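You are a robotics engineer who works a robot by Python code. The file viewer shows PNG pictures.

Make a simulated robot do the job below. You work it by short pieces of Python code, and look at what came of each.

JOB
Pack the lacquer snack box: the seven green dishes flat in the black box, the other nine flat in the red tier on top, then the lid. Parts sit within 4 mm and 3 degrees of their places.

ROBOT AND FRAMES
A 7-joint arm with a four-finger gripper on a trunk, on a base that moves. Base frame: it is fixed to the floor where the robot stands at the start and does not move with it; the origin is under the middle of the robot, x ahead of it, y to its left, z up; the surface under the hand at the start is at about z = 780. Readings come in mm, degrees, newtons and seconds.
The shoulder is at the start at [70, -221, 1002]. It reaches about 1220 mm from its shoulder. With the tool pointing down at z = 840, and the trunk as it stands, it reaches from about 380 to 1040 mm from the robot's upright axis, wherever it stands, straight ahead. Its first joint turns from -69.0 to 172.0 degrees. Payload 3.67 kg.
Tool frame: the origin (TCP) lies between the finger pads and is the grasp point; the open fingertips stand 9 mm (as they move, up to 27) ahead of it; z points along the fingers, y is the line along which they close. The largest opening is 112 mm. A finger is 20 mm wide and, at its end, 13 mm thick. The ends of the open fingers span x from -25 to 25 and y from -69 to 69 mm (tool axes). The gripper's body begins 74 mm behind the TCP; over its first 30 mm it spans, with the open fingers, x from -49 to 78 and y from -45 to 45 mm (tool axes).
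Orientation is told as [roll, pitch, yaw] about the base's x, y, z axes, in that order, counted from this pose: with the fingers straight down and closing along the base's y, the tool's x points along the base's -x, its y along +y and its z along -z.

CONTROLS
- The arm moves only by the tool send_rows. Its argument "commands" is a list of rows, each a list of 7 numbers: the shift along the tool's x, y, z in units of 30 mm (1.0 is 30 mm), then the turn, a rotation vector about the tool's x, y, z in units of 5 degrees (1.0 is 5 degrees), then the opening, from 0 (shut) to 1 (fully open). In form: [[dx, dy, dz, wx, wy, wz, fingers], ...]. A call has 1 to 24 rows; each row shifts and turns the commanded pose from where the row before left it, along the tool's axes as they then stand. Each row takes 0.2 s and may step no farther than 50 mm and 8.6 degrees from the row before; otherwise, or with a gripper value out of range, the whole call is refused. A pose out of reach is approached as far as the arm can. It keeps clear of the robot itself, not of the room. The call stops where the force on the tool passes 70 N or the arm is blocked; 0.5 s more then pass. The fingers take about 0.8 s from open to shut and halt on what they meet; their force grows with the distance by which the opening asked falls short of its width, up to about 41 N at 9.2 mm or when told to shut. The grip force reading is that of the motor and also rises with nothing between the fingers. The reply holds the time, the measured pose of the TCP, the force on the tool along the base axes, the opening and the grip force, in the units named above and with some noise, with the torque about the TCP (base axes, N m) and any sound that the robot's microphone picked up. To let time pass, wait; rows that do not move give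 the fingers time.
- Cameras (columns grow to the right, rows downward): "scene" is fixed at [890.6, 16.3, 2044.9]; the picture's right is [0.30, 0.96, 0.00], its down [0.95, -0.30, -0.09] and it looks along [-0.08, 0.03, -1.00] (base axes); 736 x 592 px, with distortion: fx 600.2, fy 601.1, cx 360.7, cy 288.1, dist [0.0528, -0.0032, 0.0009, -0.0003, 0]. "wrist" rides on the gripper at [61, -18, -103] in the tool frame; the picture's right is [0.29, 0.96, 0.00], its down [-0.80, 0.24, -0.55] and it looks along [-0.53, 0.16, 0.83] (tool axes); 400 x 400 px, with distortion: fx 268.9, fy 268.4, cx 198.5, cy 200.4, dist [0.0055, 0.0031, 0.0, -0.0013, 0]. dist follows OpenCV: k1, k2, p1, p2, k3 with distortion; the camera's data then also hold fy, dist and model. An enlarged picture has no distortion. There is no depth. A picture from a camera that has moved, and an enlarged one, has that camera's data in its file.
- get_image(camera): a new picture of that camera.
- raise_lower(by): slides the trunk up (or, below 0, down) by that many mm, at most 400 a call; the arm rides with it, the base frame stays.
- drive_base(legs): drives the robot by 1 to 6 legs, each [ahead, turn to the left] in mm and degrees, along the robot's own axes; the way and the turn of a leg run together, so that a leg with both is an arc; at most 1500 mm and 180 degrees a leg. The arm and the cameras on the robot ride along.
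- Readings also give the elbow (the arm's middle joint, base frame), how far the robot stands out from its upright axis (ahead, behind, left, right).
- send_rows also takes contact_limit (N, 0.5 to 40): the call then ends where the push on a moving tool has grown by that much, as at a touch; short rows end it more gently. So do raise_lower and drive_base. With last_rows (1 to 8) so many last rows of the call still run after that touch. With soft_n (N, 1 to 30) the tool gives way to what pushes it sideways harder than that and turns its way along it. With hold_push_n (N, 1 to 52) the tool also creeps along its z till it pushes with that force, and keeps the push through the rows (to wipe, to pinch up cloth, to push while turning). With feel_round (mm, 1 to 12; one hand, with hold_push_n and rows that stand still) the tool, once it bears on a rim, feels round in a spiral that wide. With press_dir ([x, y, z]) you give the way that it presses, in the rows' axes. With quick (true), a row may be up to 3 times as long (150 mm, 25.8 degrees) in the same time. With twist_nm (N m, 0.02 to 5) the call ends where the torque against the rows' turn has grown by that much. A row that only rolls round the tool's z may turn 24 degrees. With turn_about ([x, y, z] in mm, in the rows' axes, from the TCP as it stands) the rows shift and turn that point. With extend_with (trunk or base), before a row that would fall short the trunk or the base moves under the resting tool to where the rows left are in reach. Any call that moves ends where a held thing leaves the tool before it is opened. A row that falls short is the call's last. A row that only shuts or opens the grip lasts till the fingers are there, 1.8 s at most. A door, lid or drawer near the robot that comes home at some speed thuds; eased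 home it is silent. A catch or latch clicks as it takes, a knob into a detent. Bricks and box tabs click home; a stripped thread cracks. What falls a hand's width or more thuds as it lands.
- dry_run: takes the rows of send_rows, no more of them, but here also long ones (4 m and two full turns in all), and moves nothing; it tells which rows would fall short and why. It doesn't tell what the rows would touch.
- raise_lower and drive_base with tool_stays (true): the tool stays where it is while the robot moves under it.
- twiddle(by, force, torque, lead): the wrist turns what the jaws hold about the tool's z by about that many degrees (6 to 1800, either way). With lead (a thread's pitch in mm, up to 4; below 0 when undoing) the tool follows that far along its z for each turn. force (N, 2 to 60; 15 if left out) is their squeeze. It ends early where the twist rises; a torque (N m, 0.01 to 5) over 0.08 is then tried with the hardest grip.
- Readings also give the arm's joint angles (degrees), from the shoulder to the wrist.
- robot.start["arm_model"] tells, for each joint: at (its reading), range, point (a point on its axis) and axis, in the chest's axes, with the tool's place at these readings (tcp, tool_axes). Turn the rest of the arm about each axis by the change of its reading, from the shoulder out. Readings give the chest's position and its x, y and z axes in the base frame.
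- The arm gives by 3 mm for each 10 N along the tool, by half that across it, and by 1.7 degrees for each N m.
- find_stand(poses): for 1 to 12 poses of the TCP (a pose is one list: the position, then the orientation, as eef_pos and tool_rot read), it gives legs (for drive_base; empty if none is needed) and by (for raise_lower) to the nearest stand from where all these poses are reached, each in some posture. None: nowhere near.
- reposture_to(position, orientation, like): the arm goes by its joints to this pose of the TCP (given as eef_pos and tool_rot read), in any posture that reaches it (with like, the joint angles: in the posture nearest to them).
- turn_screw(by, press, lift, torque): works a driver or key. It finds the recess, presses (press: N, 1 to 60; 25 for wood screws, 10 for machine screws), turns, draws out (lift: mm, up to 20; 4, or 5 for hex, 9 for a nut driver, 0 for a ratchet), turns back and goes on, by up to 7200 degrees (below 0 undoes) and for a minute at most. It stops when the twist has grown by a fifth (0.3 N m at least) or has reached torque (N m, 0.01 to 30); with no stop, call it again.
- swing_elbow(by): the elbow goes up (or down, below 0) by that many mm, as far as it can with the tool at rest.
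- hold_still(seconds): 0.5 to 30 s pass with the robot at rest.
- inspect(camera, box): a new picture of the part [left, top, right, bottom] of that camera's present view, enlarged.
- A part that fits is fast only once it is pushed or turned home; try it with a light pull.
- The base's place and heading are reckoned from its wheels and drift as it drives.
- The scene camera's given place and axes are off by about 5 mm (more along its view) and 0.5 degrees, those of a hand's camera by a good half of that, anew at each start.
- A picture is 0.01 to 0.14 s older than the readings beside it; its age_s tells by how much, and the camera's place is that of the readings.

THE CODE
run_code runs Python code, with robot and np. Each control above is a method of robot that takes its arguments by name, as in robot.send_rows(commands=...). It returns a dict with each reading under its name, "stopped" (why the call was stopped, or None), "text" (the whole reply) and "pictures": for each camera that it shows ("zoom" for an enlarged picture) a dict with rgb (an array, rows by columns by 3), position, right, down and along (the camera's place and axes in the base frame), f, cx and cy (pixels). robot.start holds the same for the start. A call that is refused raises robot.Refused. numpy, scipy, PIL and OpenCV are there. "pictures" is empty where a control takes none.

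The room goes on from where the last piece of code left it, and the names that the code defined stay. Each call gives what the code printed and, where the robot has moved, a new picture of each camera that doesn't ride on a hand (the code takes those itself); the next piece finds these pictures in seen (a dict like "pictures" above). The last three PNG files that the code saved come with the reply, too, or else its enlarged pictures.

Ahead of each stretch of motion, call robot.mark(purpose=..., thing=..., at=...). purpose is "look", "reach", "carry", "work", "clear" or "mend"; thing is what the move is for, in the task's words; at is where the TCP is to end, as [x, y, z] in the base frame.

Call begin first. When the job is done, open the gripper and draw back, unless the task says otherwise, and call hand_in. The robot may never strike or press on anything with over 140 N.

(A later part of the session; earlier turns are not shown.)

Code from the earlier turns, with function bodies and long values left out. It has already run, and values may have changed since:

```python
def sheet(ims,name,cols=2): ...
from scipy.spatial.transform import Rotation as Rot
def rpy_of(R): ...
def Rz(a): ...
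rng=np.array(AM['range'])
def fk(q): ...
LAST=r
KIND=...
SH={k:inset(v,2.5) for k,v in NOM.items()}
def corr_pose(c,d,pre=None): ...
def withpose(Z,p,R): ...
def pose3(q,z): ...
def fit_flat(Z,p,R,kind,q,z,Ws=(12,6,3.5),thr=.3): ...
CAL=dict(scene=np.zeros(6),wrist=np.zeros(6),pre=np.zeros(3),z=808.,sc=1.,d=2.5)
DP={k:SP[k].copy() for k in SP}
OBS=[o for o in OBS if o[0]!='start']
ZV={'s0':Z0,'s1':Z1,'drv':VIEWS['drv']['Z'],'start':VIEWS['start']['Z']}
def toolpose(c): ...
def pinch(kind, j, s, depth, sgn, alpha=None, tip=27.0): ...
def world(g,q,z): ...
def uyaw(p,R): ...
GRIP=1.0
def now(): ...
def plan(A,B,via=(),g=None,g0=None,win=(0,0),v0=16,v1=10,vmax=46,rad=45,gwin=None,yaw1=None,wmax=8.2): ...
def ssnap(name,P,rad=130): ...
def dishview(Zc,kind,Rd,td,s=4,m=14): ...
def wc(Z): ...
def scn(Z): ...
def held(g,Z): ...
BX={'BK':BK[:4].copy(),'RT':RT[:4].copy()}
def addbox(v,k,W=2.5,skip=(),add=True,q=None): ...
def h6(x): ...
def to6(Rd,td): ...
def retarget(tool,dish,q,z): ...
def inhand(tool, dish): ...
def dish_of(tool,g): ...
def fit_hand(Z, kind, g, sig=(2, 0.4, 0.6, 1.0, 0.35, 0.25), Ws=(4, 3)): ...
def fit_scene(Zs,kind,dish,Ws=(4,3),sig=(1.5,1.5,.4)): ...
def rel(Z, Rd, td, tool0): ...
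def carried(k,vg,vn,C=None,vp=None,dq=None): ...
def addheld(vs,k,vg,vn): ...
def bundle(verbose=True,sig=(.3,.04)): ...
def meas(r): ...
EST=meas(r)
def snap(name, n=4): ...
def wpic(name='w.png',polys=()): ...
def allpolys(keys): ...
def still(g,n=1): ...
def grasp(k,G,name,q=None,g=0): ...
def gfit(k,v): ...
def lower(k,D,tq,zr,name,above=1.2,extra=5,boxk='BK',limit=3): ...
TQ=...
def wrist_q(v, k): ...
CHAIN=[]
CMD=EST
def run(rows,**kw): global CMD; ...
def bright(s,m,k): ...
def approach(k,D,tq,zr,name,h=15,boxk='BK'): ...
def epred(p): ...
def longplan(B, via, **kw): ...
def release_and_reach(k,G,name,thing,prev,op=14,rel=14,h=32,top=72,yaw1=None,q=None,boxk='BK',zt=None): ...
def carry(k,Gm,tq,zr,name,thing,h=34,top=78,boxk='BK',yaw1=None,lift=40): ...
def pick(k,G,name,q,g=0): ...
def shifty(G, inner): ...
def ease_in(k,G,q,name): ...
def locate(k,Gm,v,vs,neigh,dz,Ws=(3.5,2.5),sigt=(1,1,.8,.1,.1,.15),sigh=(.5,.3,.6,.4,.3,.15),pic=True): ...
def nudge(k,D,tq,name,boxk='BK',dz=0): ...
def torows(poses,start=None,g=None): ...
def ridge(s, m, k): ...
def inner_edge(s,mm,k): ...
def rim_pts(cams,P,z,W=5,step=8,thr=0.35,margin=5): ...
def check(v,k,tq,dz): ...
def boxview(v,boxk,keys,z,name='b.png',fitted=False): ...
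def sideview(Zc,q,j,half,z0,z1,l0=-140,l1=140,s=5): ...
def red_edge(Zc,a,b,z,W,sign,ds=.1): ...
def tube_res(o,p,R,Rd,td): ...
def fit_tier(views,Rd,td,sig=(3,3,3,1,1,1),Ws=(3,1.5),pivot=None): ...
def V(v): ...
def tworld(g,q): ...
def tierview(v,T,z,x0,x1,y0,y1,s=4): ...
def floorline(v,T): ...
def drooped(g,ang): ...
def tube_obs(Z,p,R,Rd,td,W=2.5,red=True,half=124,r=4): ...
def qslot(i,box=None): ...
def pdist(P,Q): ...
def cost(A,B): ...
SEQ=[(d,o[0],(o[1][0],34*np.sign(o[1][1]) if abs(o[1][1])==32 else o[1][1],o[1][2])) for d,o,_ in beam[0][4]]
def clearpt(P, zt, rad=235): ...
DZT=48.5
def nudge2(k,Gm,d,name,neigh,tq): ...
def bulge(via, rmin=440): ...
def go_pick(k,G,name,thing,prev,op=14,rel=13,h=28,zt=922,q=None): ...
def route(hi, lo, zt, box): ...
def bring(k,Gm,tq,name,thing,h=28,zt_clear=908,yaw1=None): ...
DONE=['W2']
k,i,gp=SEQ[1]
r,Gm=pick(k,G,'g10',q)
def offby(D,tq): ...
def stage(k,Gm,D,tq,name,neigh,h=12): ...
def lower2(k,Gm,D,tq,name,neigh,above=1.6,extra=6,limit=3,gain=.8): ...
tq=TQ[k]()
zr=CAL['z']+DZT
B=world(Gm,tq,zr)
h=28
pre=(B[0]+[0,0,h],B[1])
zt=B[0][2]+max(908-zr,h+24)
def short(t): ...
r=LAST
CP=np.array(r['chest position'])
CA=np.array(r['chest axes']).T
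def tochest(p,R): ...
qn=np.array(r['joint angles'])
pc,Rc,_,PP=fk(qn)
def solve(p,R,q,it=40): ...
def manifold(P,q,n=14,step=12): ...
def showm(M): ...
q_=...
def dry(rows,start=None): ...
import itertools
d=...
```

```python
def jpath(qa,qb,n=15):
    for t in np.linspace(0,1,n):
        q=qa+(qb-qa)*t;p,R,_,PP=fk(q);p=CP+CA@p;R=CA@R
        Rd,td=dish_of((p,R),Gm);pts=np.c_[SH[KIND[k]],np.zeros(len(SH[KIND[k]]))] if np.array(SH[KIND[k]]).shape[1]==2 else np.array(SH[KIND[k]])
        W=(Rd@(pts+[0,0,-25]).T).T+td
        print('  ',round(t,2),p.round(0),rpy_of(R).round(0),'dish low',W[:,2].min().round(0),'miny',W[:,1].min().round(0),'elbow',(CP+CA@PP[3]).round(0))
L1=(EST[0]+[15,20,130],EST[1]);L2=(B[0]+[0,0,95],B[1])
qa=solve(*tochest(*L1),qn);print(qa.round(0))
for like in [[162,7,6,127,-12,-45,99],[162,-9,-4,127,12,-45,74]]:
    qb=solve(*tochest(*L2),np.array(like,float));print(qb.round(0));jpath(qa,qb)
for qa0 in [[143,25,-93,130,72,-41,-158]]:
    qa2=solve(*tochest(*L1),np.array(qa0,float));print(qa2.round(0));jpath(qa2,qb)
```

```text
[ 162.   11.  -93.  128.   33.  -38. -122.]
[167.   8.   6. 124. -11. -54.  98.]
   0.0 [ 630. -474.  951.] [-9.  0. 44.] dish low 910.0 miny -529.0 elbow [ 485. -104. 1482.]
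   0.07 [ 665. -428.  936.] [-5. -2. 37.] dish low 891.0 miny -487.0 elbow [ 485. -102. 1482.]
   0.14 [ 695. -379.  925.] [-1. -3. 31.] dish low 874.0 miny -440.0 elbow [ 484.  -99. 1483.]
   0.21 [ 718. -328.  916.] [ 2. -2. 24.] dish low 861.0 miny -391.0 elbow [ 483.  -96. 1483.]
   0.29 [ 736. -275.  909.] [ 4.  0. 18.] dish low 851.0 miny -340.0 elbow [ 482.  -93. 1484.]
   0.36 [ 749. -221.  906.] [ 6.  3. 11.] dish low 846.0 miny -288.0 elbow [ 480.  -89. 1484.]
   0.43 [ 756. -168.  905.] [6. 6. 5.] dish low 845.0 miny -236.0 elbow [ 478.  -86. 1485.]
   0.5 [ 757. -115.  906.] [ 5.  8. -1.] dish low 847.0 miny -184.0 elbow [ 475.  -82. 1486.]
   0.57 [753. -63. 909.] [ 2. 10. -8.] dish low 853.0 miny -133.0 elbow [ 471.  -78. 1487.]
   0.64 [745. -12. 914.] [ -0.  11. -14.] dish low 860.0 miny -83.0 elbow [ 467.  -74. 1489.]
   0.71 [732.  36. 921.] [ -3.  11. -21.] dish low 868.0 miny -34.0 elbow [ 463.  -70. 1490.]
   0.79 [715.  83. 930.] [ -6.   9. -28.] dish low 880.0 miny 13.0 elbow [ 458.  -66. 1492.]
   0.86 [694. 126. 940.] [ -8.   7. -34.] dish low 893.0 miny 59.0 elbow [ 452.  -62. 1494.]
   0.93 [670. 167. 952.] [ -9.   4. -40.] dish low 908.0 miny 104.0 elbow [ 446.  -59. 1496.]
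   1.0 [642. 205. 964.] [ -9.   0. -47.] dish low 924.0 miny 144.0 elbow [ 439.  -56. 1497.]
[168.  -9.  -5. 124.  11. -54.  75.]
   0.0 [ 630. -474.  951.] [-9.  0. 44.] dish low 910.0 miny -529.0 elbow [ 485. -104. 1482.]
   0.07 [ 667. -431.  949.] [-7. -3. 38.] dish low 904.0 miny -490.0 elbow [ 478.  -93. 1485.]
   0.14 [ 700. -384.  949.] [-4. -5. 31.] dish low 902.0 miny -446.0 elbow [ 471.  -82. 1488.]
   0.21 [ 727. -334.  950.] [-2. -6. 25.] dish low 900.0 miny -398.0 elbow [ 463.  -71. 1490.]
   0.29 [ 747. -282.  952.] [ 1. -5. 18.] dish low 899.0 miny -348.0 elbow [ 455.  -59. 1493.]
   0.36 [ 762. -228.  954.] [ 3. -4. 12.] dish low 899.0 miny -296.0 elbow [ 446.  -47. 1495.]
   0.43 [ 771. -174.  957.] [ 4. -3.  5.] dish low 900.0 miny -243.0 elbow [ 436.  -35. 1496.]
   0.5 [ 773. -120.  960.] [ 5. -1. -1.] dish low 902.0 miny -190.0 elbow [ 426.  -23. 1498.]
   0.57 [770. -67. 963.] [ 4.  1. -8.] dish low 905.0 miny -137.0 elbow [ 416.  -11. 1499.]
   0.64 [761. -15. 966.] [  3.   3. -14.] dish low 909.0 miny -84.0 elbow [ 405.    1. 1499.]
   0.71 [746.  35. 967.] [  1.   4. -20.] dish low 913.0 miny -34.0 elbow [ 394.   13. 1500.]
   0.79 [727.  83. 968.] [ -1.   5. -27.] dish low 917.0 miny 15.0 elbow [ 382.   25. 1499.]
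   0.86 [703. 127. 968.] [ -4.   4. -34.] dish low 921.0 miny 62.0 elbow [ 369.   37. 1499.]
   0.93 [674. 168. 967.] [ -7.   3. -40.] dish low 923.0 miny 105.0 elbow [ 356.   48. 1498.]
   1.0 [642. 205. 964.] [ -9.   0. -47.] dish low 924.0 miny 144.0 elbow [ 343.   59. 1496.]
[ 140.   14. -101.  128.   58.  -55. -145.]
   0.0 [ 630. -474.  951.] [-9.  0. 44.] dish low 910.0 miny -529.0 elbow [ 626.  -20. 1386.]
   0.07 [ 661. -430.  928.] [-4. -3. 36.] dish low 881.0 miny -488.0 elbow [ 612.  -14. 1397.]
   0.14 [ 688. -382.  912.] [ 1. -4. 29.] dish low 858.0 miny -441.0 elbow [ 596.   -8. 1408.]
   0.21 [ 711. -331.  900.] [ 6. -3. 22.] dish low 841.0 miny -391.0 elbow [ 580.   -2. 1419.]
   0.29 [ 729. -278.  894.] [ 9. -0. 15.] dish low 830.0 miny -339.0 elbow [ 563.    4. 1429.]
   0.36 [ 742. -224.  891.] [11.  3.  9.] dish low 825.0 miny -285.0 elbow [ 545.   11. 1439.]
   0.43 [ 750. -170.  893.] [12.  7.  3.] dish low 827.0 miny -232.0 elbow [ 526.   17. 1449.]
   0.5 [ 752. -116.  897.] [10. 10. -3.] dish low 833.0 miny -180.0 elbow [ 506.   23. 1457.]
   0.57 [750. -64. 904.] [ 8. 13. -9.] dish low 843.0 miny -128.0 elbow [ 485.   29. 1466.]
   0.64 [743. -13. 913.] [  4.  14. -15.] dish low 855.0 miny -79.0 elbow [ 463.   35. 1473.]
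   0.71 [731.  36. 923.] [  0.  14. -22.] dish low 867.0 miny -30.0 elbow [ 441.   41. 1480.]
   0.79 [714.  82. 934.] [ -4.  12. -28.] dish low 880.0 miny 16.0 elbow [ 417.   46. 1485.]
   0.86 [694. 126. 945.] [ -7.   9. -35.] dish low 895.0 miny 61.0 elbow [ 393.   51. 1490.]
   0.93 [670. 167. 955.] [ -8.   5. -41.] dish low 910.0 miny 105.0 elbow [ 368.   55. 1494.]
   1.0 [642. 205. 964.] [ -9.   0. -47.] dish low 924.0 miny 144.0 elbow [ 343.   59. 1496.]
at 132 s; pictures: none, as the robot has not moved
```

```python
robot.mark(purpose='carry',thing='blue dish',at=B[0].round().tolist())
r=run(plan(CMD,(CMD[0]+[22,30,135],CMD[1]),via=[CMD[0]+[0,0,70]],v0=12,v1=22,rad=40))
qa=np.array(r['joint angles']);CP=np.array(r['chest position']);CA=np.array(r['chest axes']).T
rows=longplan(pre,[EST[0]+[20,30,0],np.r_[750,-130,945],np.r_[B[0][:2],zt+5]],win=(0,35),v0=20,v1=6,rad=45)
print(dry(rows)['text'])
for like in [[162,-9,-4,127,12,-45,74],[161,-15,-9,127,21,-48,65]]:
    qb=solve(*tochest(*L2),np.array(like,float));print(qb.round(0));jpath(qa,qb,11)
```

```text
{'stopped': None, 'time': 133.1, 'eef_pos': [636.5, -464.9, 956.0], 'tool_rot': [-8.9, 0.3, 43.9], 'force': [-0.3, 0.9, -0.1], 'torque': [0.06, 0.03, 0.01], 'width': 3.2, 'grip_force': 38.0, 'joint angles': [152.6, 10.4, -95.6, 127.7, 44.7, -44.2, -131.5]}
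  tool [ 637.5  -465.95  957.27] [-8.97  0.22 43.79]
  innov [-0.37 -0.76  0.8 ] [-0.24  0.05 -0.12] EST [ 637.14 -465.14  956.34] [-8.88  0.17 43.9 ] []
  meas-chain [ 3.71 -0.56 -0.53 -0.14  0.26 -0.31]
would fall short: row 11, 12, 13, 14, 15, 16, 17 (row 11: joint 2, 6 at its end (1 is at the shoulder); short by 25.0 mm and 4.0 degrees; another posture of the arm reaches the last pose; with extend_with the robot looks for a place from which the rows are in reach)
[167.  -9.  -5. 124.  11. -54.  75.]
   0.0 [ 636. -466.  956.] [-9.  0. 44.] dish low 915.0 miny -521.0 elbow [ 540.  -54. 1452.]
   0.1 [ 683. -403.  942.] [-4. -3. 35.] dish low 895.0 miny -463.0 elbow [ 525.  -43. 1459.]
   0.2 [ 720. -334.  933.] [ 0. -4. 25.] dish low 881.0 miny -397.0 elbow [ 509.  -32. 1466.]
   0.3 [ 746. -262.  930.] [ 4. -3. 16.] dish low 873.0 miny -327.0 elbow [ 493.  -21. 1472.]
   0.4 [ 761. -188.  931.] [6. 0. 7.] dish low 871.0 miny -254.0 elbow [ 475.   -9. 1478.]
   0.5 [ 766. -113.  935.] [ 6.  3. -2.] dish low 874.0 miny -181.0 elbow [ 455.    3. 1483.]
   0.6 [759. -41. 941.] [  5.   6. -10.] dish low 882.0 miny -109.0 elbow [ 435.   15. 1487.]
   0.7 [743.  28. 948.] [  1.   8. -19.] dish low 893.0 miny -40.0 elbow [ 413.   26. 1491.]
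   0.8 [717.  93. 954.] [ -3.   7. -29.] dish low 904.0 miny 27.0 elbow [ 391.   38. 1493.]
   0.9 [683. 153. 960.] [ -7.   5. -38.] dish low 914.0 miny 89.0 elbow [ 367.   49. 1495.]
   1.0 [642. 205. 964.] [ -9.   0. -47.] dish low 924.0 miny 144.0 elbow [ 342.   59. 1495.]
[167. -16.  -9. 124.  20. -56.  66.]
   0.0 [ 636. -466.  956.] [-9.  0. 44.] dish low 915.0 miny -521.0 elbow [ 540.  -54. 1452.]
   0.1 [ 684. -403.  948.] [-5. -4. 35.] dish low 903.0 miny -463.0 elbow [ 522.  -38. 1460.]
   0.2 [ 723. -335.  946.] [-1. -6. 26.] dish low 895.0 miny -398.0 elbow [ 503.  -21. 1467.]
   0.3 [ 751. -262.  947.] [ 3. -5. 17.] dish low 892.0 miny -327.0 elbow [ 483.   -5. 1473.]
   0.4 [ 767. -187.  951.] [ 6. -3.  8.] dish low 892.0 miny -254.0 elbow [ 462.   12. 1478.]
   0.5 [ 771. -112.  956.] [ 6.  0. -1.] dish low 896.0 miny -180.0 elbow [ 439.   28. 1482.]
   0.6 [764. -39. 961.] [  5.   3. -10.] dish low 902.0 miny -107.0 elbow [ 415.   45. 1485.]
   0.7 [746.  31. 966.] [  3.   5. -19.] dish low 910.0 miny -37.0 elbow [ 390.   61. 1487.]
   0.8 [719.  95. 968.] [ -1.   6. -28.] dish low 917.0 miny 29.0 elbow [ 364.   77. 1486.]
   0.9 [684. 154. 968.] [ -5.   4. -38.] dish low 922.0 miny 90.0 elbow [ 337.   92. 1485.]
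   1.0 [642. 205. 964.] [ -9.   0. -47.] dish low 924.0 miny 144.0 elbow [ 309.  106. 1481.]
at 133 s; pictures: scene
```

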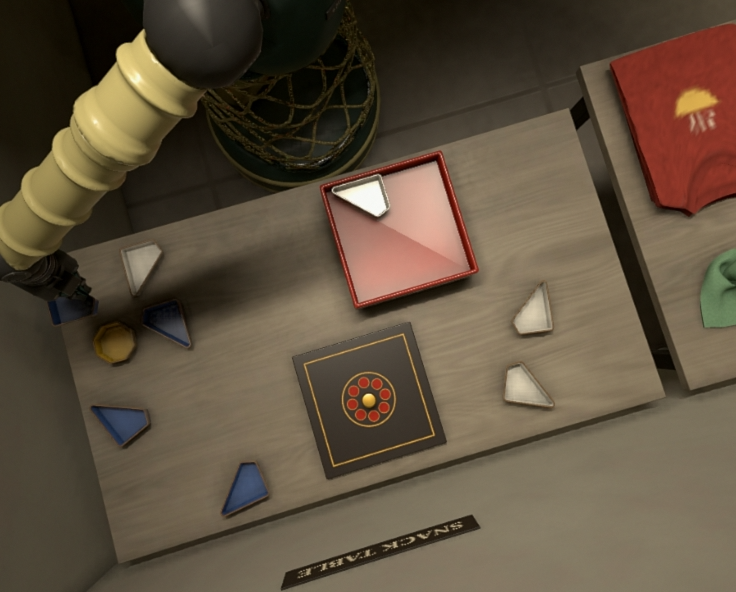

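```python
L2=(B[0]+[0,0,100],B[1]);qb=solve(*tochest(*L2),np.array([167,-13,-7,124,16,-55,70.]));print(qb.round(1))
r=robot.reposture_to(position=L2[0].round(2).tolist(),orientation=rpy_of(L2[1]).round(2).tolist(),like=qb.round(1).tolist())
print(r['text'])
c=robot.get_image(camera='wrist')['pictures']['wrist'];r['c']=c;LAST=r
m=meas(r);print(m[0],rpy_of(m[1]))
```

```text
[167.5 -13.2  -7.3 123.5  15.8 -55.4  70.2]
time: 138.8
eef_pos: [643.3, 204.8, 968.5]
tool_rot: [-9.1, 0.1, -46.9]
force: [-0.3, -0.3, -1.3]
torque: [0.01, -0.03, -0.01]
width: 3.2
grip_force: 37.5
joint angles: [167.6, -12.1, -6.6, 123.5, 14.5, -55.3, 71.7]
elbow: [326.2, 74.3, 1492.0]
trunk travel left (down, up): [-450.0, 390.0]
robot x, y, heading: [88.1, 32.4, 39.4]
stands out: [640.0, 280.0, 300.0, 301.0]
chest position: [87.4, 31.1, 1002.8]
chest axes: [[0.7757, 0.6311, -0.0002], [-0.6311, 0.7757, 0.0002], [0.0003, 0.0, 1.0]]
[643.06166162 205.33480855 969.00581739] [ -9.07764525   0.13928308 -46.86852457]
at 139 s; pictures: scene
```

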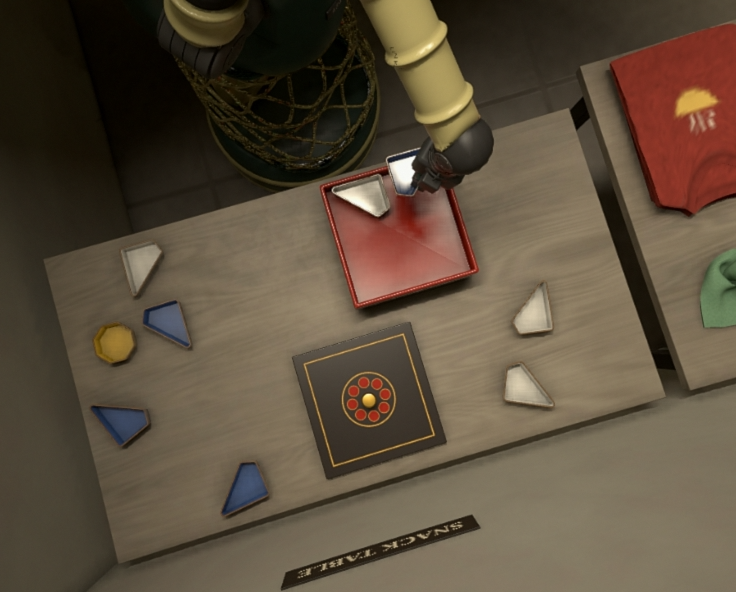

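```python
CMD=L2;EST=m;PV=[.25,.006];CHAIN[:]=[(CMD,m,False)]
r=run(plan(EST,pre,v0=20,v1=6)+still(GRIP,2))
snap('q4');ssnap('sq4',BX['TT'],185)
D=locate(k,Gm,'q4','sq4',['W2'],DZT);print(offby(D,tq).round(2))
```

```text
{'stopped': None, 'time': 140.3, 'eef_pos': [642.7, 207.1, 896.9], 'tool_rot': [-8.3, 0.0, -46.9], 'force': [0.3, -0.6, -0.3], 'torque': [0.02, -0.05, 0.01], 'width': 3.2, 'grip_force': 37.8, 'joint angles': [161.6, -11.5, -5.8, 126.6, 16.5, -45.6, 70.6]}
  tool [642.12 206.67 898.  ] [ -8.52  -0.07 -46.88]
  innov [0.08 1.39 0.08] [ 0.2  -0.35 -0.13] EST [642.38 206.36 897.42] [ -8.56   0.   -46.84] []
  meas-chain [ 0.48  1.06 -0.27  0.06 -0.09 -0.23]
  tool corr [-0.    0.4   0.55 -0.02  0.   -0.05] hand [ 0.04  0.18 -0.24  0.13  0.02  0.04]
     held [(0, 18, 0.01), (1, 10, -0.03), (3, 9, -0.01)]     scene [(0, 10, -0.05), (1, 9, -0.03), (2, 3, -0.11), (3, 5, -0.08)]     W2 [(0, 10, 0.04), (3, 3, 0.1)]
  dish [619.41 187.56 882.53   0.02  -0.1  178.26]
[ 0.19  1.53 28.76 -0.16]
at 140 s; pictures: scene, a.png
```

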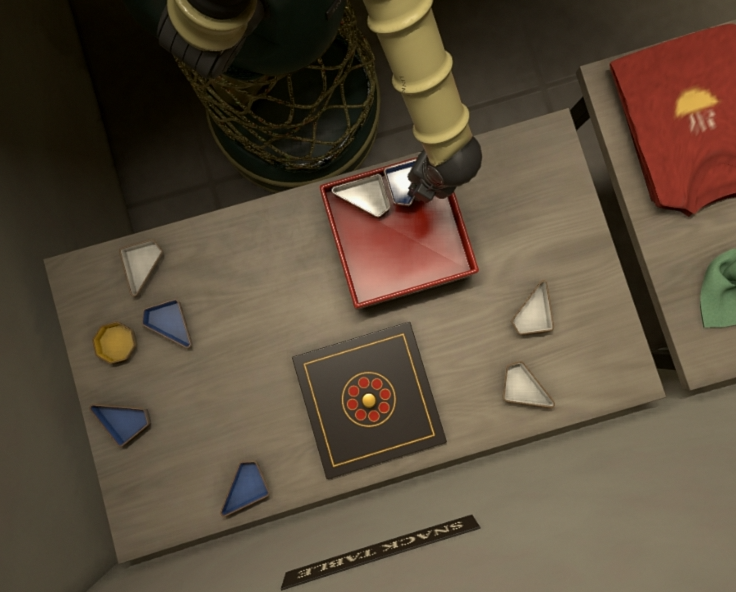

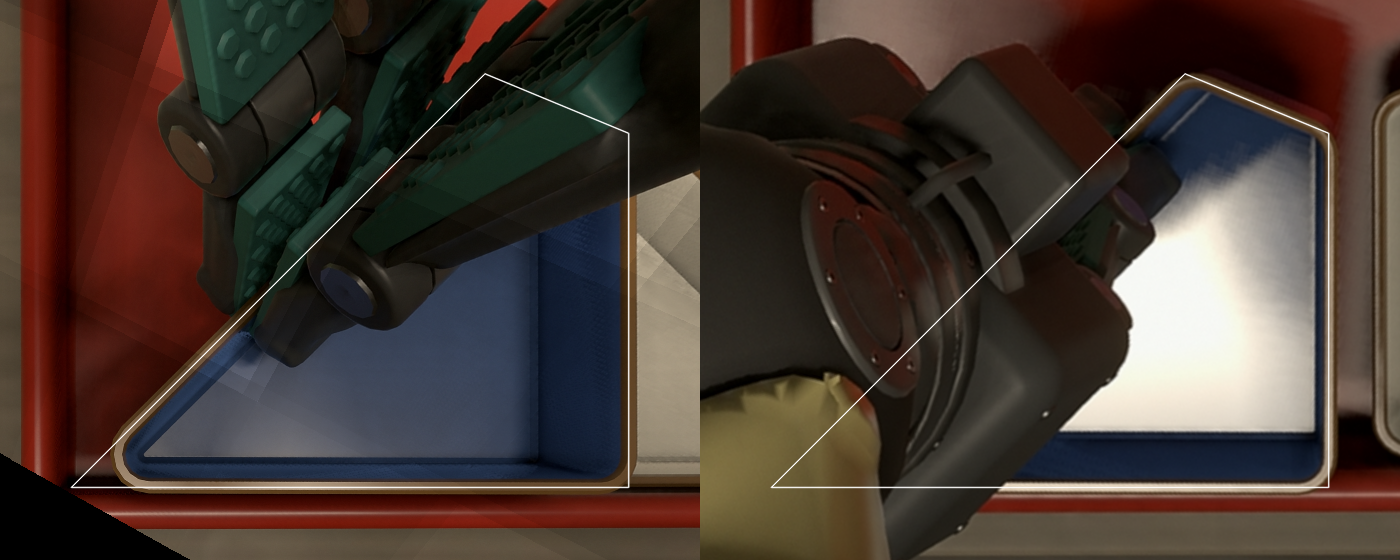

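```python
D=stage(k,Gm,D,tq,'q5',['W2'])
```

```text
{'stopped': None, 'time': 141.4, 'eef_pos': [641.5, 204.0, 880.3], 'tool_rot': [-8.3, 0.0, -46.3], 'force': [-0.1, -0.3, -1.0], 'torque': [0.02, 0.0, 0.0], 'width': 3.2, 'grip_force': 37.6, 'joint angles': [160.2, -11.1, -5.6, 127.3, 16.7, -43.4, 70.0]}
  tool [642.37 204.69 880.88] [ -8.4   -0.05 -46.44]
  innov [-0.23 -0.55 -0.02] [ 0.15 -0.28  0.31] EST [642.06 204.63 880.6 ] [ -8.51   0.02 -46.53] []
  meas-chain [ 0.2  -0.02 -0.33  0.13 -0.23  0.14]
  tool corr [-0.42 -0.03  0.56 -0.01  0.01 -0.02] hand [ 0.02  0.15 -0.27  0.18  0.1   0.03]
     held [(0, 18, 0.03), (1, 10, -0.03), (3, 8, -0.01)]     scene [(0, 10, -0.03), (1, 9, 0.04), (2, 3, -0.09), (3, 5, -0.35)]     W2 [(0, 1, 0.13)]
  dish [618.77 185.26 865.76   0.1   -0.04 178.58]
  off by [-0.45 -0.77 11.99  0.17]
at 141 s; pictures: scene, a.png
```

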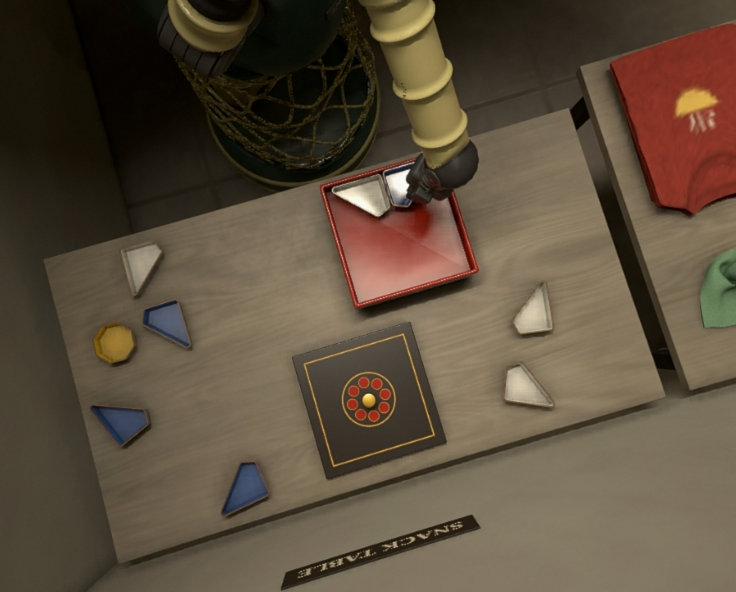

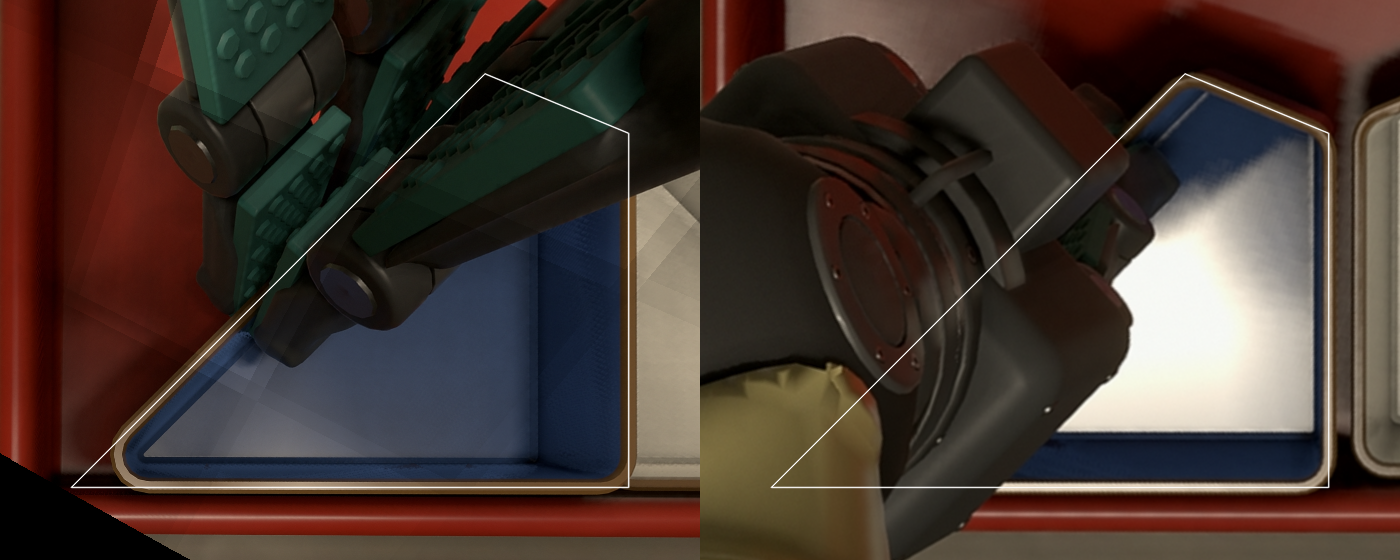

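```python
D=lower2(k,Gm,D,tq,'q6',['W2'])
```

```text
{'stopped': "stopped in row 7: the force on the tool changed by as much as was asked; the commanded pose now lies on the row's line, as far along as the tool got", 'time': 143.2, 'eef_pos': [643.0, 206.0, 869.7], 'tool_rot': [-8.6, 0.1, -46.7], 'force': [1.1, 0.3, 1.0], 'torque': [0.01, -0.02, -0.02], 'width': 3.2, 'grip_force': 37.7, 'joint angles': [158.9, -11.0, -5.5, 127.3, 17.1, -42.3, 70.0]}
  tool [643.65 206.62 869.47] [ -8.65   0.05 -46.81]
  innov [0.86 1.09 4.22] [ 0.06  0.08 -0.09] EST [642.85 205.7  869.58] [ -8.61   0.02 -46.71] []
  meas-chain [ 1.2   1.37  0.    0.12 -0.   -0.12]
  rows 9 of them slow 6
  tool corr [-0.29  0.45  0.07  0.    0.01 -0.06] hand [ 0.01  0.09 -0.44  0.32  0.05  0.03]
     held [(0, 18, -0.04), (1, 10, -0.01), (3, 8, -0.03)]     scene [(0, 10, -0.01), (1, 9, 0.04), (2, 3, -0.07), (3, 4, 0.11)]     W2 [(0, 1, -0.2), (2, 1, -0.21)]
  dish [619.61 186.84 854.55  -0.09   0.11 178.38]
  off by [ 0.38  0.81  0.77 -0.03]
at 143 s; pictures: scene, a.png
```

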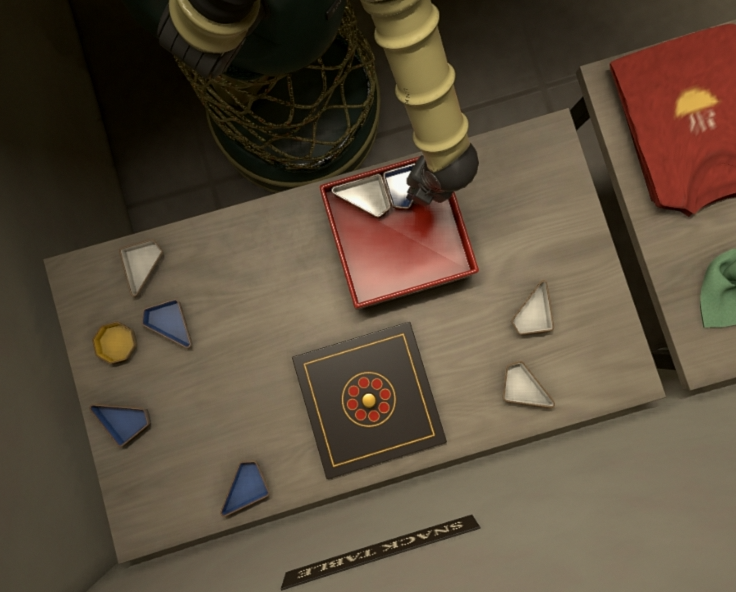

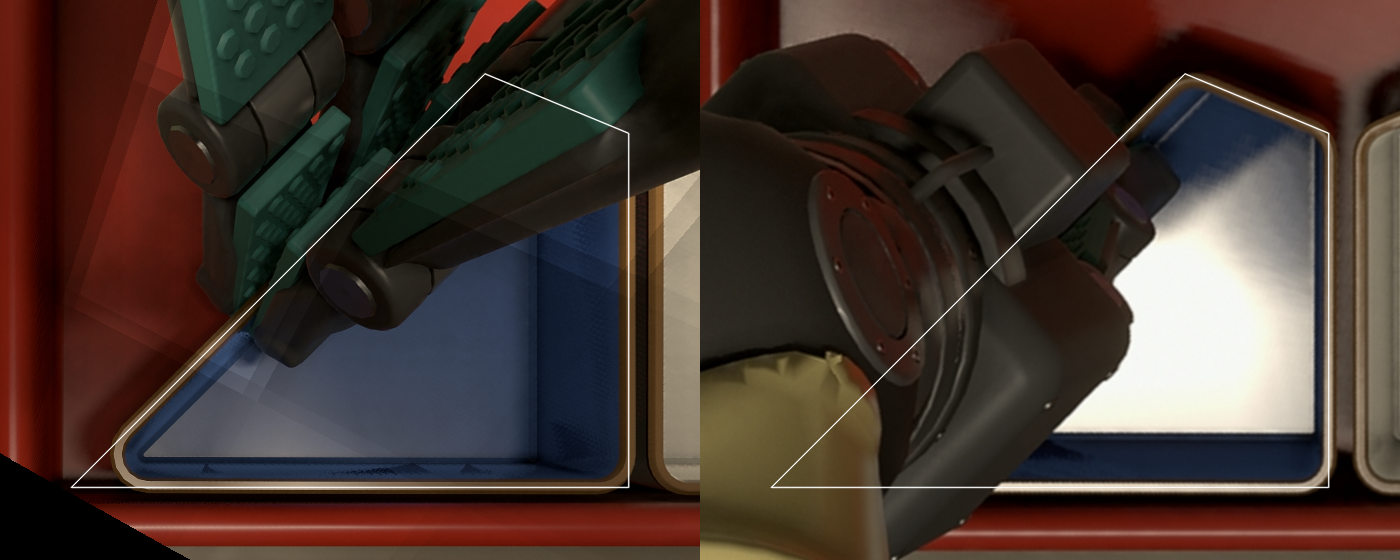

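```python
def cyc(k,G,tq,start,h=28,zt=922):
    A=world(G,DP[k],CAL['z']);up=start[0]-start[1][:,2]*(zt-start[0][2])/abs(start[1][2,2]);dn=A[0]-A[1][:,2]*(h+38)
    r1=plan(start,A,via=route(up,dn,zt,205),win=(35,35+h),v0=7,v1=8,rad=45)
    zr=CAL['z']+DZT;B=world(G,tq,zr);zt2=B[0][2]+max(908-zr,h+24)
    r2=plan(A,B,via=route(B[0],A[0]+[0,0,72],zt2,275)[::-1],win=(42,35+h),v0=12,v1=6,rad=45)
    return r1,r2,A,B
def chainposes(rows,start):
    p,R=start;PS=[]
    for r_ in rows:
        p=p+R@np.array(r_[:3])*30;R=R@Rot.from_rotvec(np.radians(np.array(r_[3:6])*5)).as_matrix();PS.append((p,R))
    return PS
def preview(k,G,tq):
    r1,r2,A,B=cyc(k,G,tq,EST);P1=chainposes(r1,EST);P2=chainposes(r2,A)
    sel=lambda P,n:[P[i] for i in np.unique(np.linspace(1,len(P)-1,n).round().astype(int))]
    d=robot.dry_run(commands=torows(sel(P1,12)+sel(P2,12),start=EST))
    print(k,'pick',A[0].round(),round(uyaw(*A)),'place',B[0].round(),round(uyaw(*B)),len(r1),len(r2),d['text'][:300])
for kk,sl,gp in SEQ[2:]:
    preview(kk,pinch(KIND[kk],gp[0],gp[1],11,gp[2]),TQ[kk]())
```

```text
B3 pick [ 933. -489.  821.] -68 place [702.  60. 870.] -92 22 19 every row is in reach
W1 pick [ 620. -363.  821.] -47 place [765.  76. 870.] -47 19 16 every row is in reach
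B4 pick [1090. -269.  821.] 6 place [785. 138. 870.] -2 20 17 every row is in reach
W4 pick [1074.  316.  821.] 19 place [768. 201. 870.] 43 16 13 every row is in reach
W3 pick [989. 346. 821.] 79 place [706. 221. 870.] 88 21 13 every row is in reach
B2 pick [ 691. -369.  821.] 90 place [706. 221. 870.] 88 23 19 every row is in reach
at 143 s; pictures: scene
```

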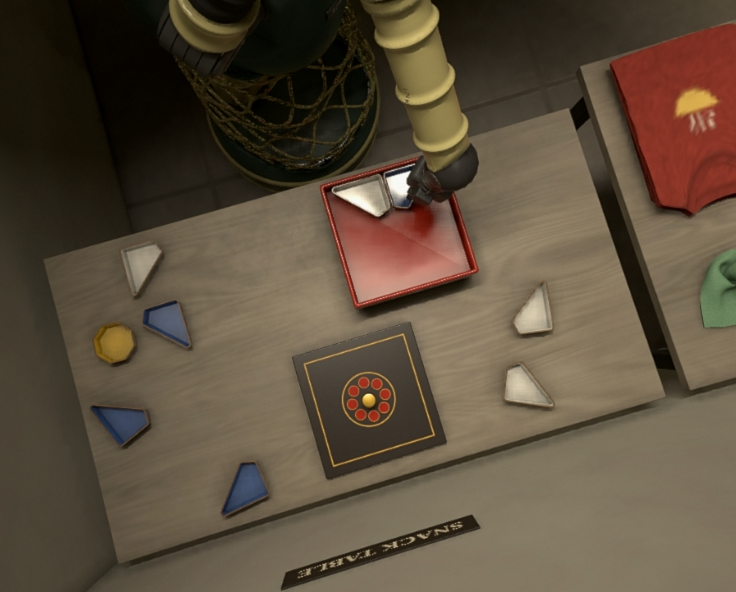

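```python
prev,ptq=k,tq
k,sl,gp=SEQ[2];G=pinch(KIND[k],gp[0],gp[1],11,gp[2]);tq=TQ[k]()
q=go_pick(k,G,'a14','blue dish','blue dish')
check('sa14',prev,ptq,DZT);check('sa14','W2',TQ['W2'](),DZT);DONE.append(prev);print(q,DP[k])
```

```text
{'stopped': None, 'time': 143.8, 'eef_pos': [643.2, 205.7, 869.5], 'tool_rot': [-8.6, 0.1, -46.7], 'force': [0.9, -0.6, -0.6], 'torque': [0.04, -0.01, 0.02], 'width': 12.7, 'grip_force': 0.0, 'joint angles': [158.8, -11.0, -5.5, 127.3, 17.1, -42.3, 70.0]}
  tool [643.8  206.4  869.21] [ -8.63   0.1  -46.82]
  innov [ 0.65  0.35 -0.23] [ 0.06  0.06 -0.05] EST [643.12 205.85 869.49] [ -8.61   0.05 -46.73] []
  meas-chain [ 1.37  1.11 -0.23  0.14  0.01 -0.12]
{'stopped': None, 'time': 150.0, 'eef_pos': [942.3, -493.8, 841.8], 'tool_rot': [-9.0, 0.2, -68.3], 'force': [0.4, -0.4, -0.4], 'torque': [0.01, -0.02, -0.01], 'width': 13.9, 'grip_force': 0.1, 'joint angles': [154.1, 38.4, -62.4, 85.0, 0.4, -55.6, 38.3]}
  tool [ 941.93 -492.49  842.45] [ -8.87   0.15 -68.28]
  innov [ 5.26 -6.65 -5.37] [-0.03  0.3   0.15] EST [ 942.11 -493.15  842.13] [ -8.9    0.16 -68.31] []
  meas-chain [ 5.19 -6.16 -6.64  0.08  0.28  0.06]
  short of aim [ 5.2 -6.2 -6.6]
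  wrist sees B3 [ 0.26 -1.28 -0.29] [ 4  2  2 12] 0.17
    B1 off its place by [-0.04 -0.18 -0.11] [11  7  2 12] 0.08
    W2 off its place by [-0.23 -0.16 -0.06] [12  2  7 11] 0.19
[ 895.09959616 -510.7061323   -68.63952028] [ 894.834748   -509.42316709  -68.35371926]
at 150 s; pictures: scene, w.png
```

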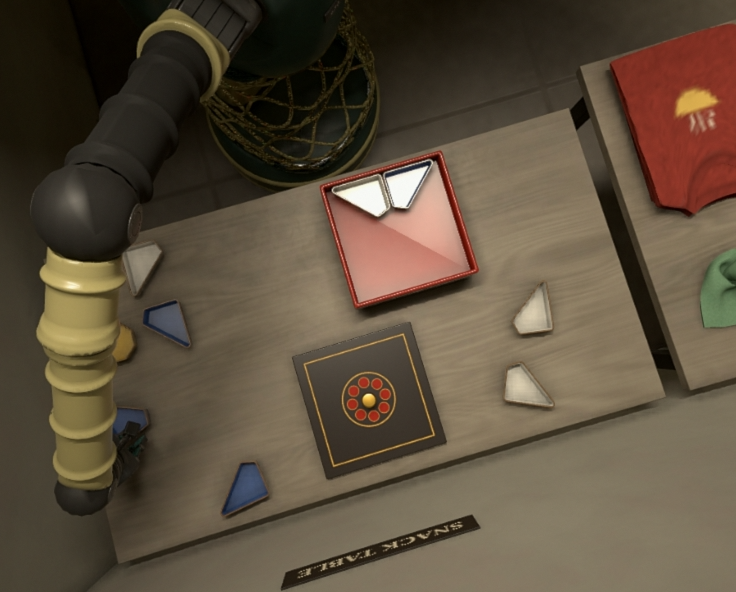

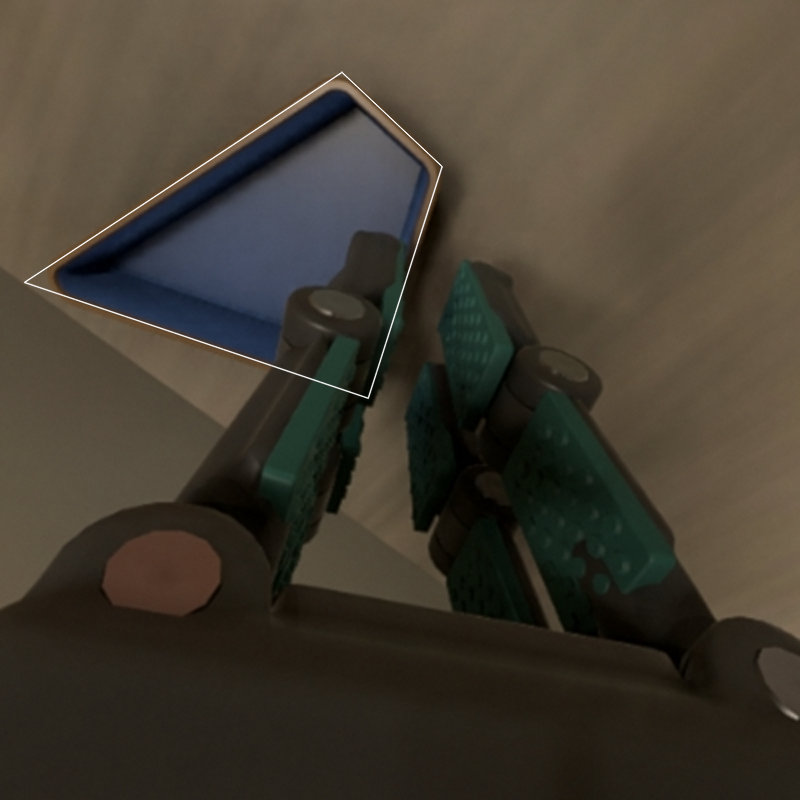

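```python
def epred(p):
    P=np.array([c[0][0] for c in CHAIN]);E=np.array([np.r_[c[1][0]-c[0][0],Rot.from_matrix(c[1][1]@c[0][1].T).as_rotvec()] for c in CHAIN])
    w=1/(np.linalg.norm(P-p,axis=1)**2+60**2)**2;w*=np.linspace(.3,1,len(w))**2
    return (E*w[:,None]).sum(0)/w.sum()
r,Gm=pick(k,G,'g11',q)
wpic('w.png',allpolys([k]))
```

```text
{'stopped': None, 'time': 152.9, 'eef_pos': [927.6, -484.0, 830.1], 'tool_rot': [-8.5, -0.1, -68.8], 'force': [-0.1, 0.3, -1.1], 'torque': [0.04, -0.04, 0.03], 'width': 3.2, 'grip_force': 37.5, 'joint angles': [154.4, 37.3, -62.6, 88.6, 1.0, -52.4, 38.7]}
  tool [ 929.47 -482.71  831.41] [ -8.47  -0.27 -68.92]
  innov [-4.82  6.66  9.67] [-0.1  -0.27 -0.22] EST [ 928.53 -483.36  830.76] [ -8.58  -0.1  -68.76] []
  meas-chain [ 0.27  0.52  3.06 -0.02 -0.02 -0.17]
g11 B3g [ 891.89 -509.6   -62.58] d [0. 0. 0.] n [6 1 2 4] e 0.87
   moved by [-2.94 -0.17  5.77]
   grip vs plan [ 1.08 -0.03 -9.77] [-0.11  0.83  6.13]
sg11 B3g [ 890.96 -508.76  -68.55] d [-0.94  0.84 -5.97] n [0 0 2 5] e 0.02
at 153 s; pictures: scene, w.png
```

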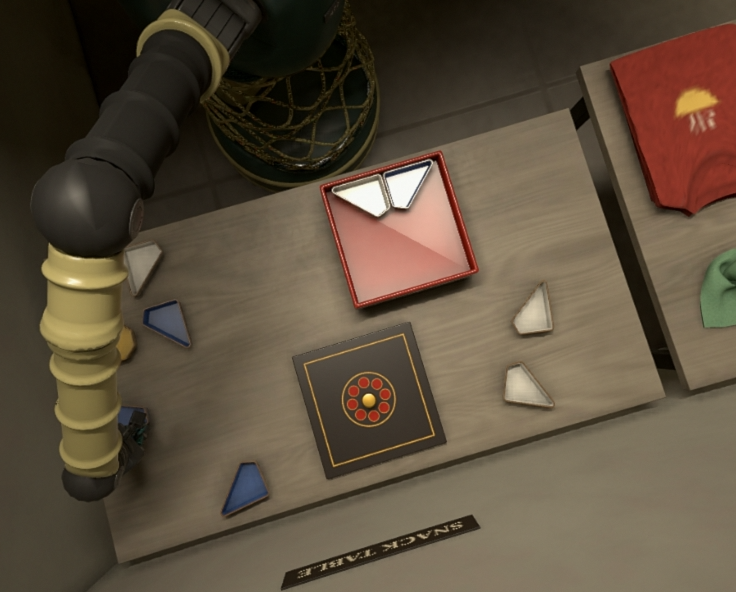

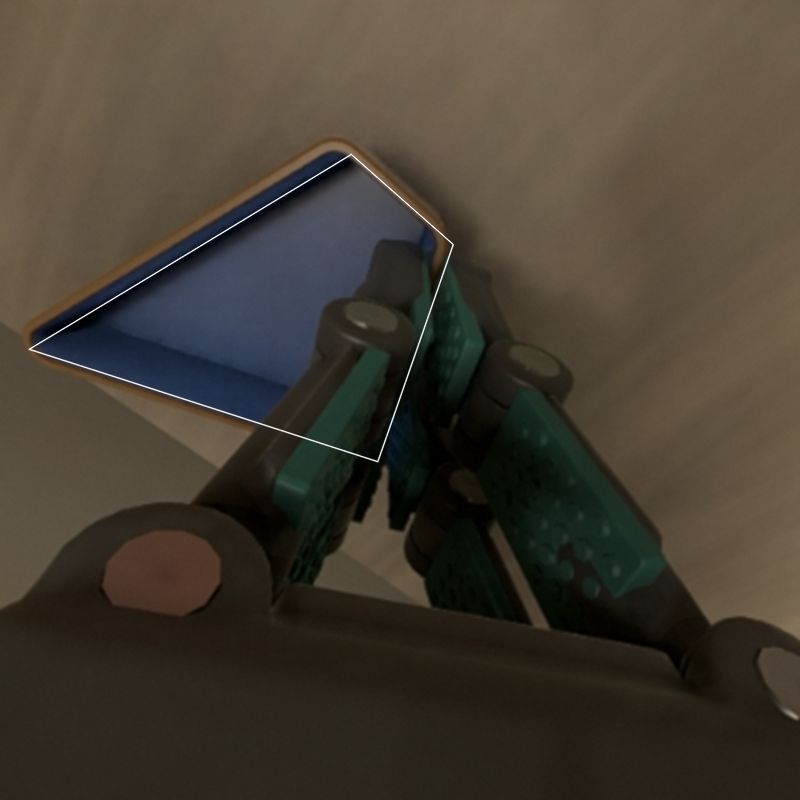

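```python
print(r['text'])
for i in range(3):
    c=robot.get_image(camera='wrist')['pictures']['wrist'];p,R=toolpose(c);print(p.round(2),rpy_of(R).round(2))
```

```text
time: 152.9
eef_pos: [927.6, -484.0, 830.1]
tool_rot: [-8.5, -0.1, -68.8]
force: [-0.1, 0.3, -1.1]
mean force: [0.02, 0.16, 0.02]
torque: [0.04, -0.04, 0.03]
width: 3.2
grip_force: 37.5
joint angles: [154.4, 37.3, -62.6, 88.6, 1.0, -52.4, 38.7]
elbow: [641.8, -243.9, 1351.6]
joints allow a turn about the tool's z of: [170.0, -220.0]
trunk travel left (down, up): [-450.0, 390.0]
robot x, y, heading: [88.1, 32.4, 39.4]
stands out: [421.0, 280.0, 300.0, 1006.0]
chest position: [92.5, 23.4, 1003.4]
chest axes: [[0.7757, 0.6311, -0.0003], [-0.6311, 0.7757, 0.009], [0.0059, -0.0067, 1.0]]
[ 929.47 -482.71  831.41] [ -8.47  -0.27 -68.92]
[ 929.47 -482.71  831.41] [ -8.47  -0.27 -68.92]
[ 929.47 -482.71  831.41] [ -8.47  -0.27 -68.92]
at 153 s; pictures: none, as the robot has not moved
```

```python
q1,o,e=fit_flat(ZV['g11'],*corr_pose(ZV['g11'][0],CAL['wrist']),KIND[k],[891,-508.8,-68.6],CAL['z'],Ws=(4,3,2.5),thr=.25)
print(q1,np.bincount(o[:,0].astype(int)),e)
sheet([dishview(withpose(ZV['g11'],*corr_pose(ZV['g11'][0],CAL['wrist'])),KIND[k],*pose3(q1,CAL['z']),s=5),dishview(scn(ZV['sg11']),KIND[k],*pose3(q1,CAL['z']),s=5)],'a.png')
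A=world(G,q1,CAL['z']);print(A[0]-EST[0],EST[1].T@(A[0]-EST[0]),rpy_of(A[1]))
```

```text
[ 890.33139625 -508.33401421  -68.80253901] [ 0  1  2 12] 0.03231751119813708
[ 0.1140831  -4.39491105 -9.66511111] [-4.12029852 -0.02589582  9.78596446] [ -8.7          0.         -68.80253901]
at 153 s; pictures: a.png
```

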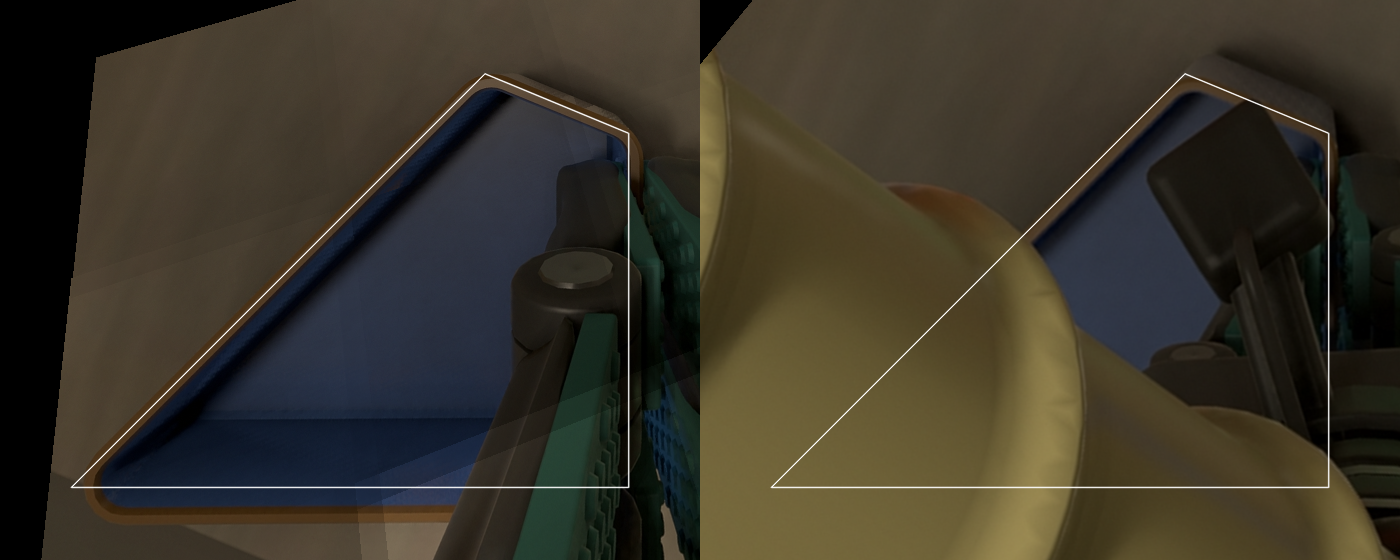

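```python
q1,o,e=fit_flat(ZV['g11'],*corr_pose(ZV['g11'][0],CAL['wrist']),KIND[k],[893,-512.6,-68.6],CAL['z'],Ws=(4,3,2.5),thr=.2)
print(q1,np.bincount(o[:,0].astype(int)),e)
sheet([dishview(withpose(ZV['g11'],*corr_pose(ZV['g11'][0],CAL['wrist'])),KIND[k],*pose3(q1,CAL['z']),s=5),dishview(scn(ZV['sg11']),KIND[k],*pose3(q1,CAL['z']),s=5)],'a.png')
A=world(G,q1,CAL['z']);print(A[0]-EST[0],EST[1].T@(A[0]-EST[0]),rpy_of(A[1]))
OBS[:]=[o_ for o_ in OBS if o_[0] not in('g11','sg11')]
```

```text
[ 887.2187329  -515.36481561  -68.67655987] [ 6  0  0 12] 0.04322373305711791
[ -3.04392854 -11.34151522  -9.66511111] [-9.45089899 -5.42345755 10.61020536] [ -8.7          0.         -68.67655987]
at 153 s; pictures: a.png
```

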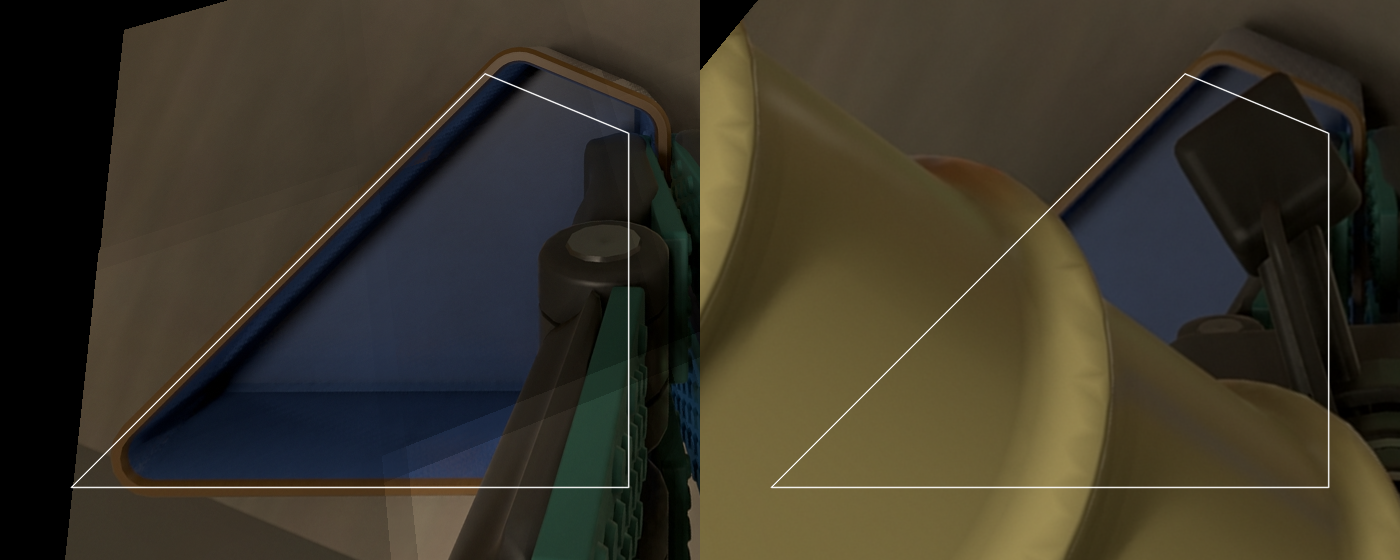

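```python
for qq,cp,ca in [([154.4,37.3,-62.6,88.6,1.0,-52.4,38.7],r['chest position'],r['chest axes']),([154.4,37.3,-62.6,88.6,1.0,-52.4,38.7],[87.9,31.7,1002.2],[[0.7757,0.6311,0],[-0.6311,0.7757,0],[0,0,1]]),([154.1,38.4,-62.4,85.0,0.4,-55.6,38.3],[87.9,31.7,1002.2],[[0.7757,0.6311,0],[-0.6311,0.7757,0],[0,0,1]]),([154.1,38.4,-62.4,85.0,0.4,-55.6,38.3],r['chest position'],r['chest axes'])]:
    print((np.array(cp)+np.array(ca).T@fk(np.array(qq))[0]).round(1))
D=locate(k,G,'g11','sg11',[],0,Ws=(4,3,2.5),sigh=(3,1,5,2,1,.5))
```

```text
[ 928.7 -484.   831.2]
[ 925.1 -476.8  838.4]
[ 938.3 -487.   848.7]
[ 942.  -494.3  841.3]
  tool corr [-0.47  0.55 -0.13 -0.   -0.    0.01] hand [-2.84  0.36  1.82  0.18 -0.42  0.02]
     held [(0, 9, 0.01), (1, 2, 0.95), (2, 4, -0.11), (3, 19, -0.01)]     scene [(2, 3, -0.09), (3, 7, -0.01)]
  dish [ 890.93 -506.06  813.05   -0.51   -0.14  -68.71]
at 153 s; pictures: a.png
```

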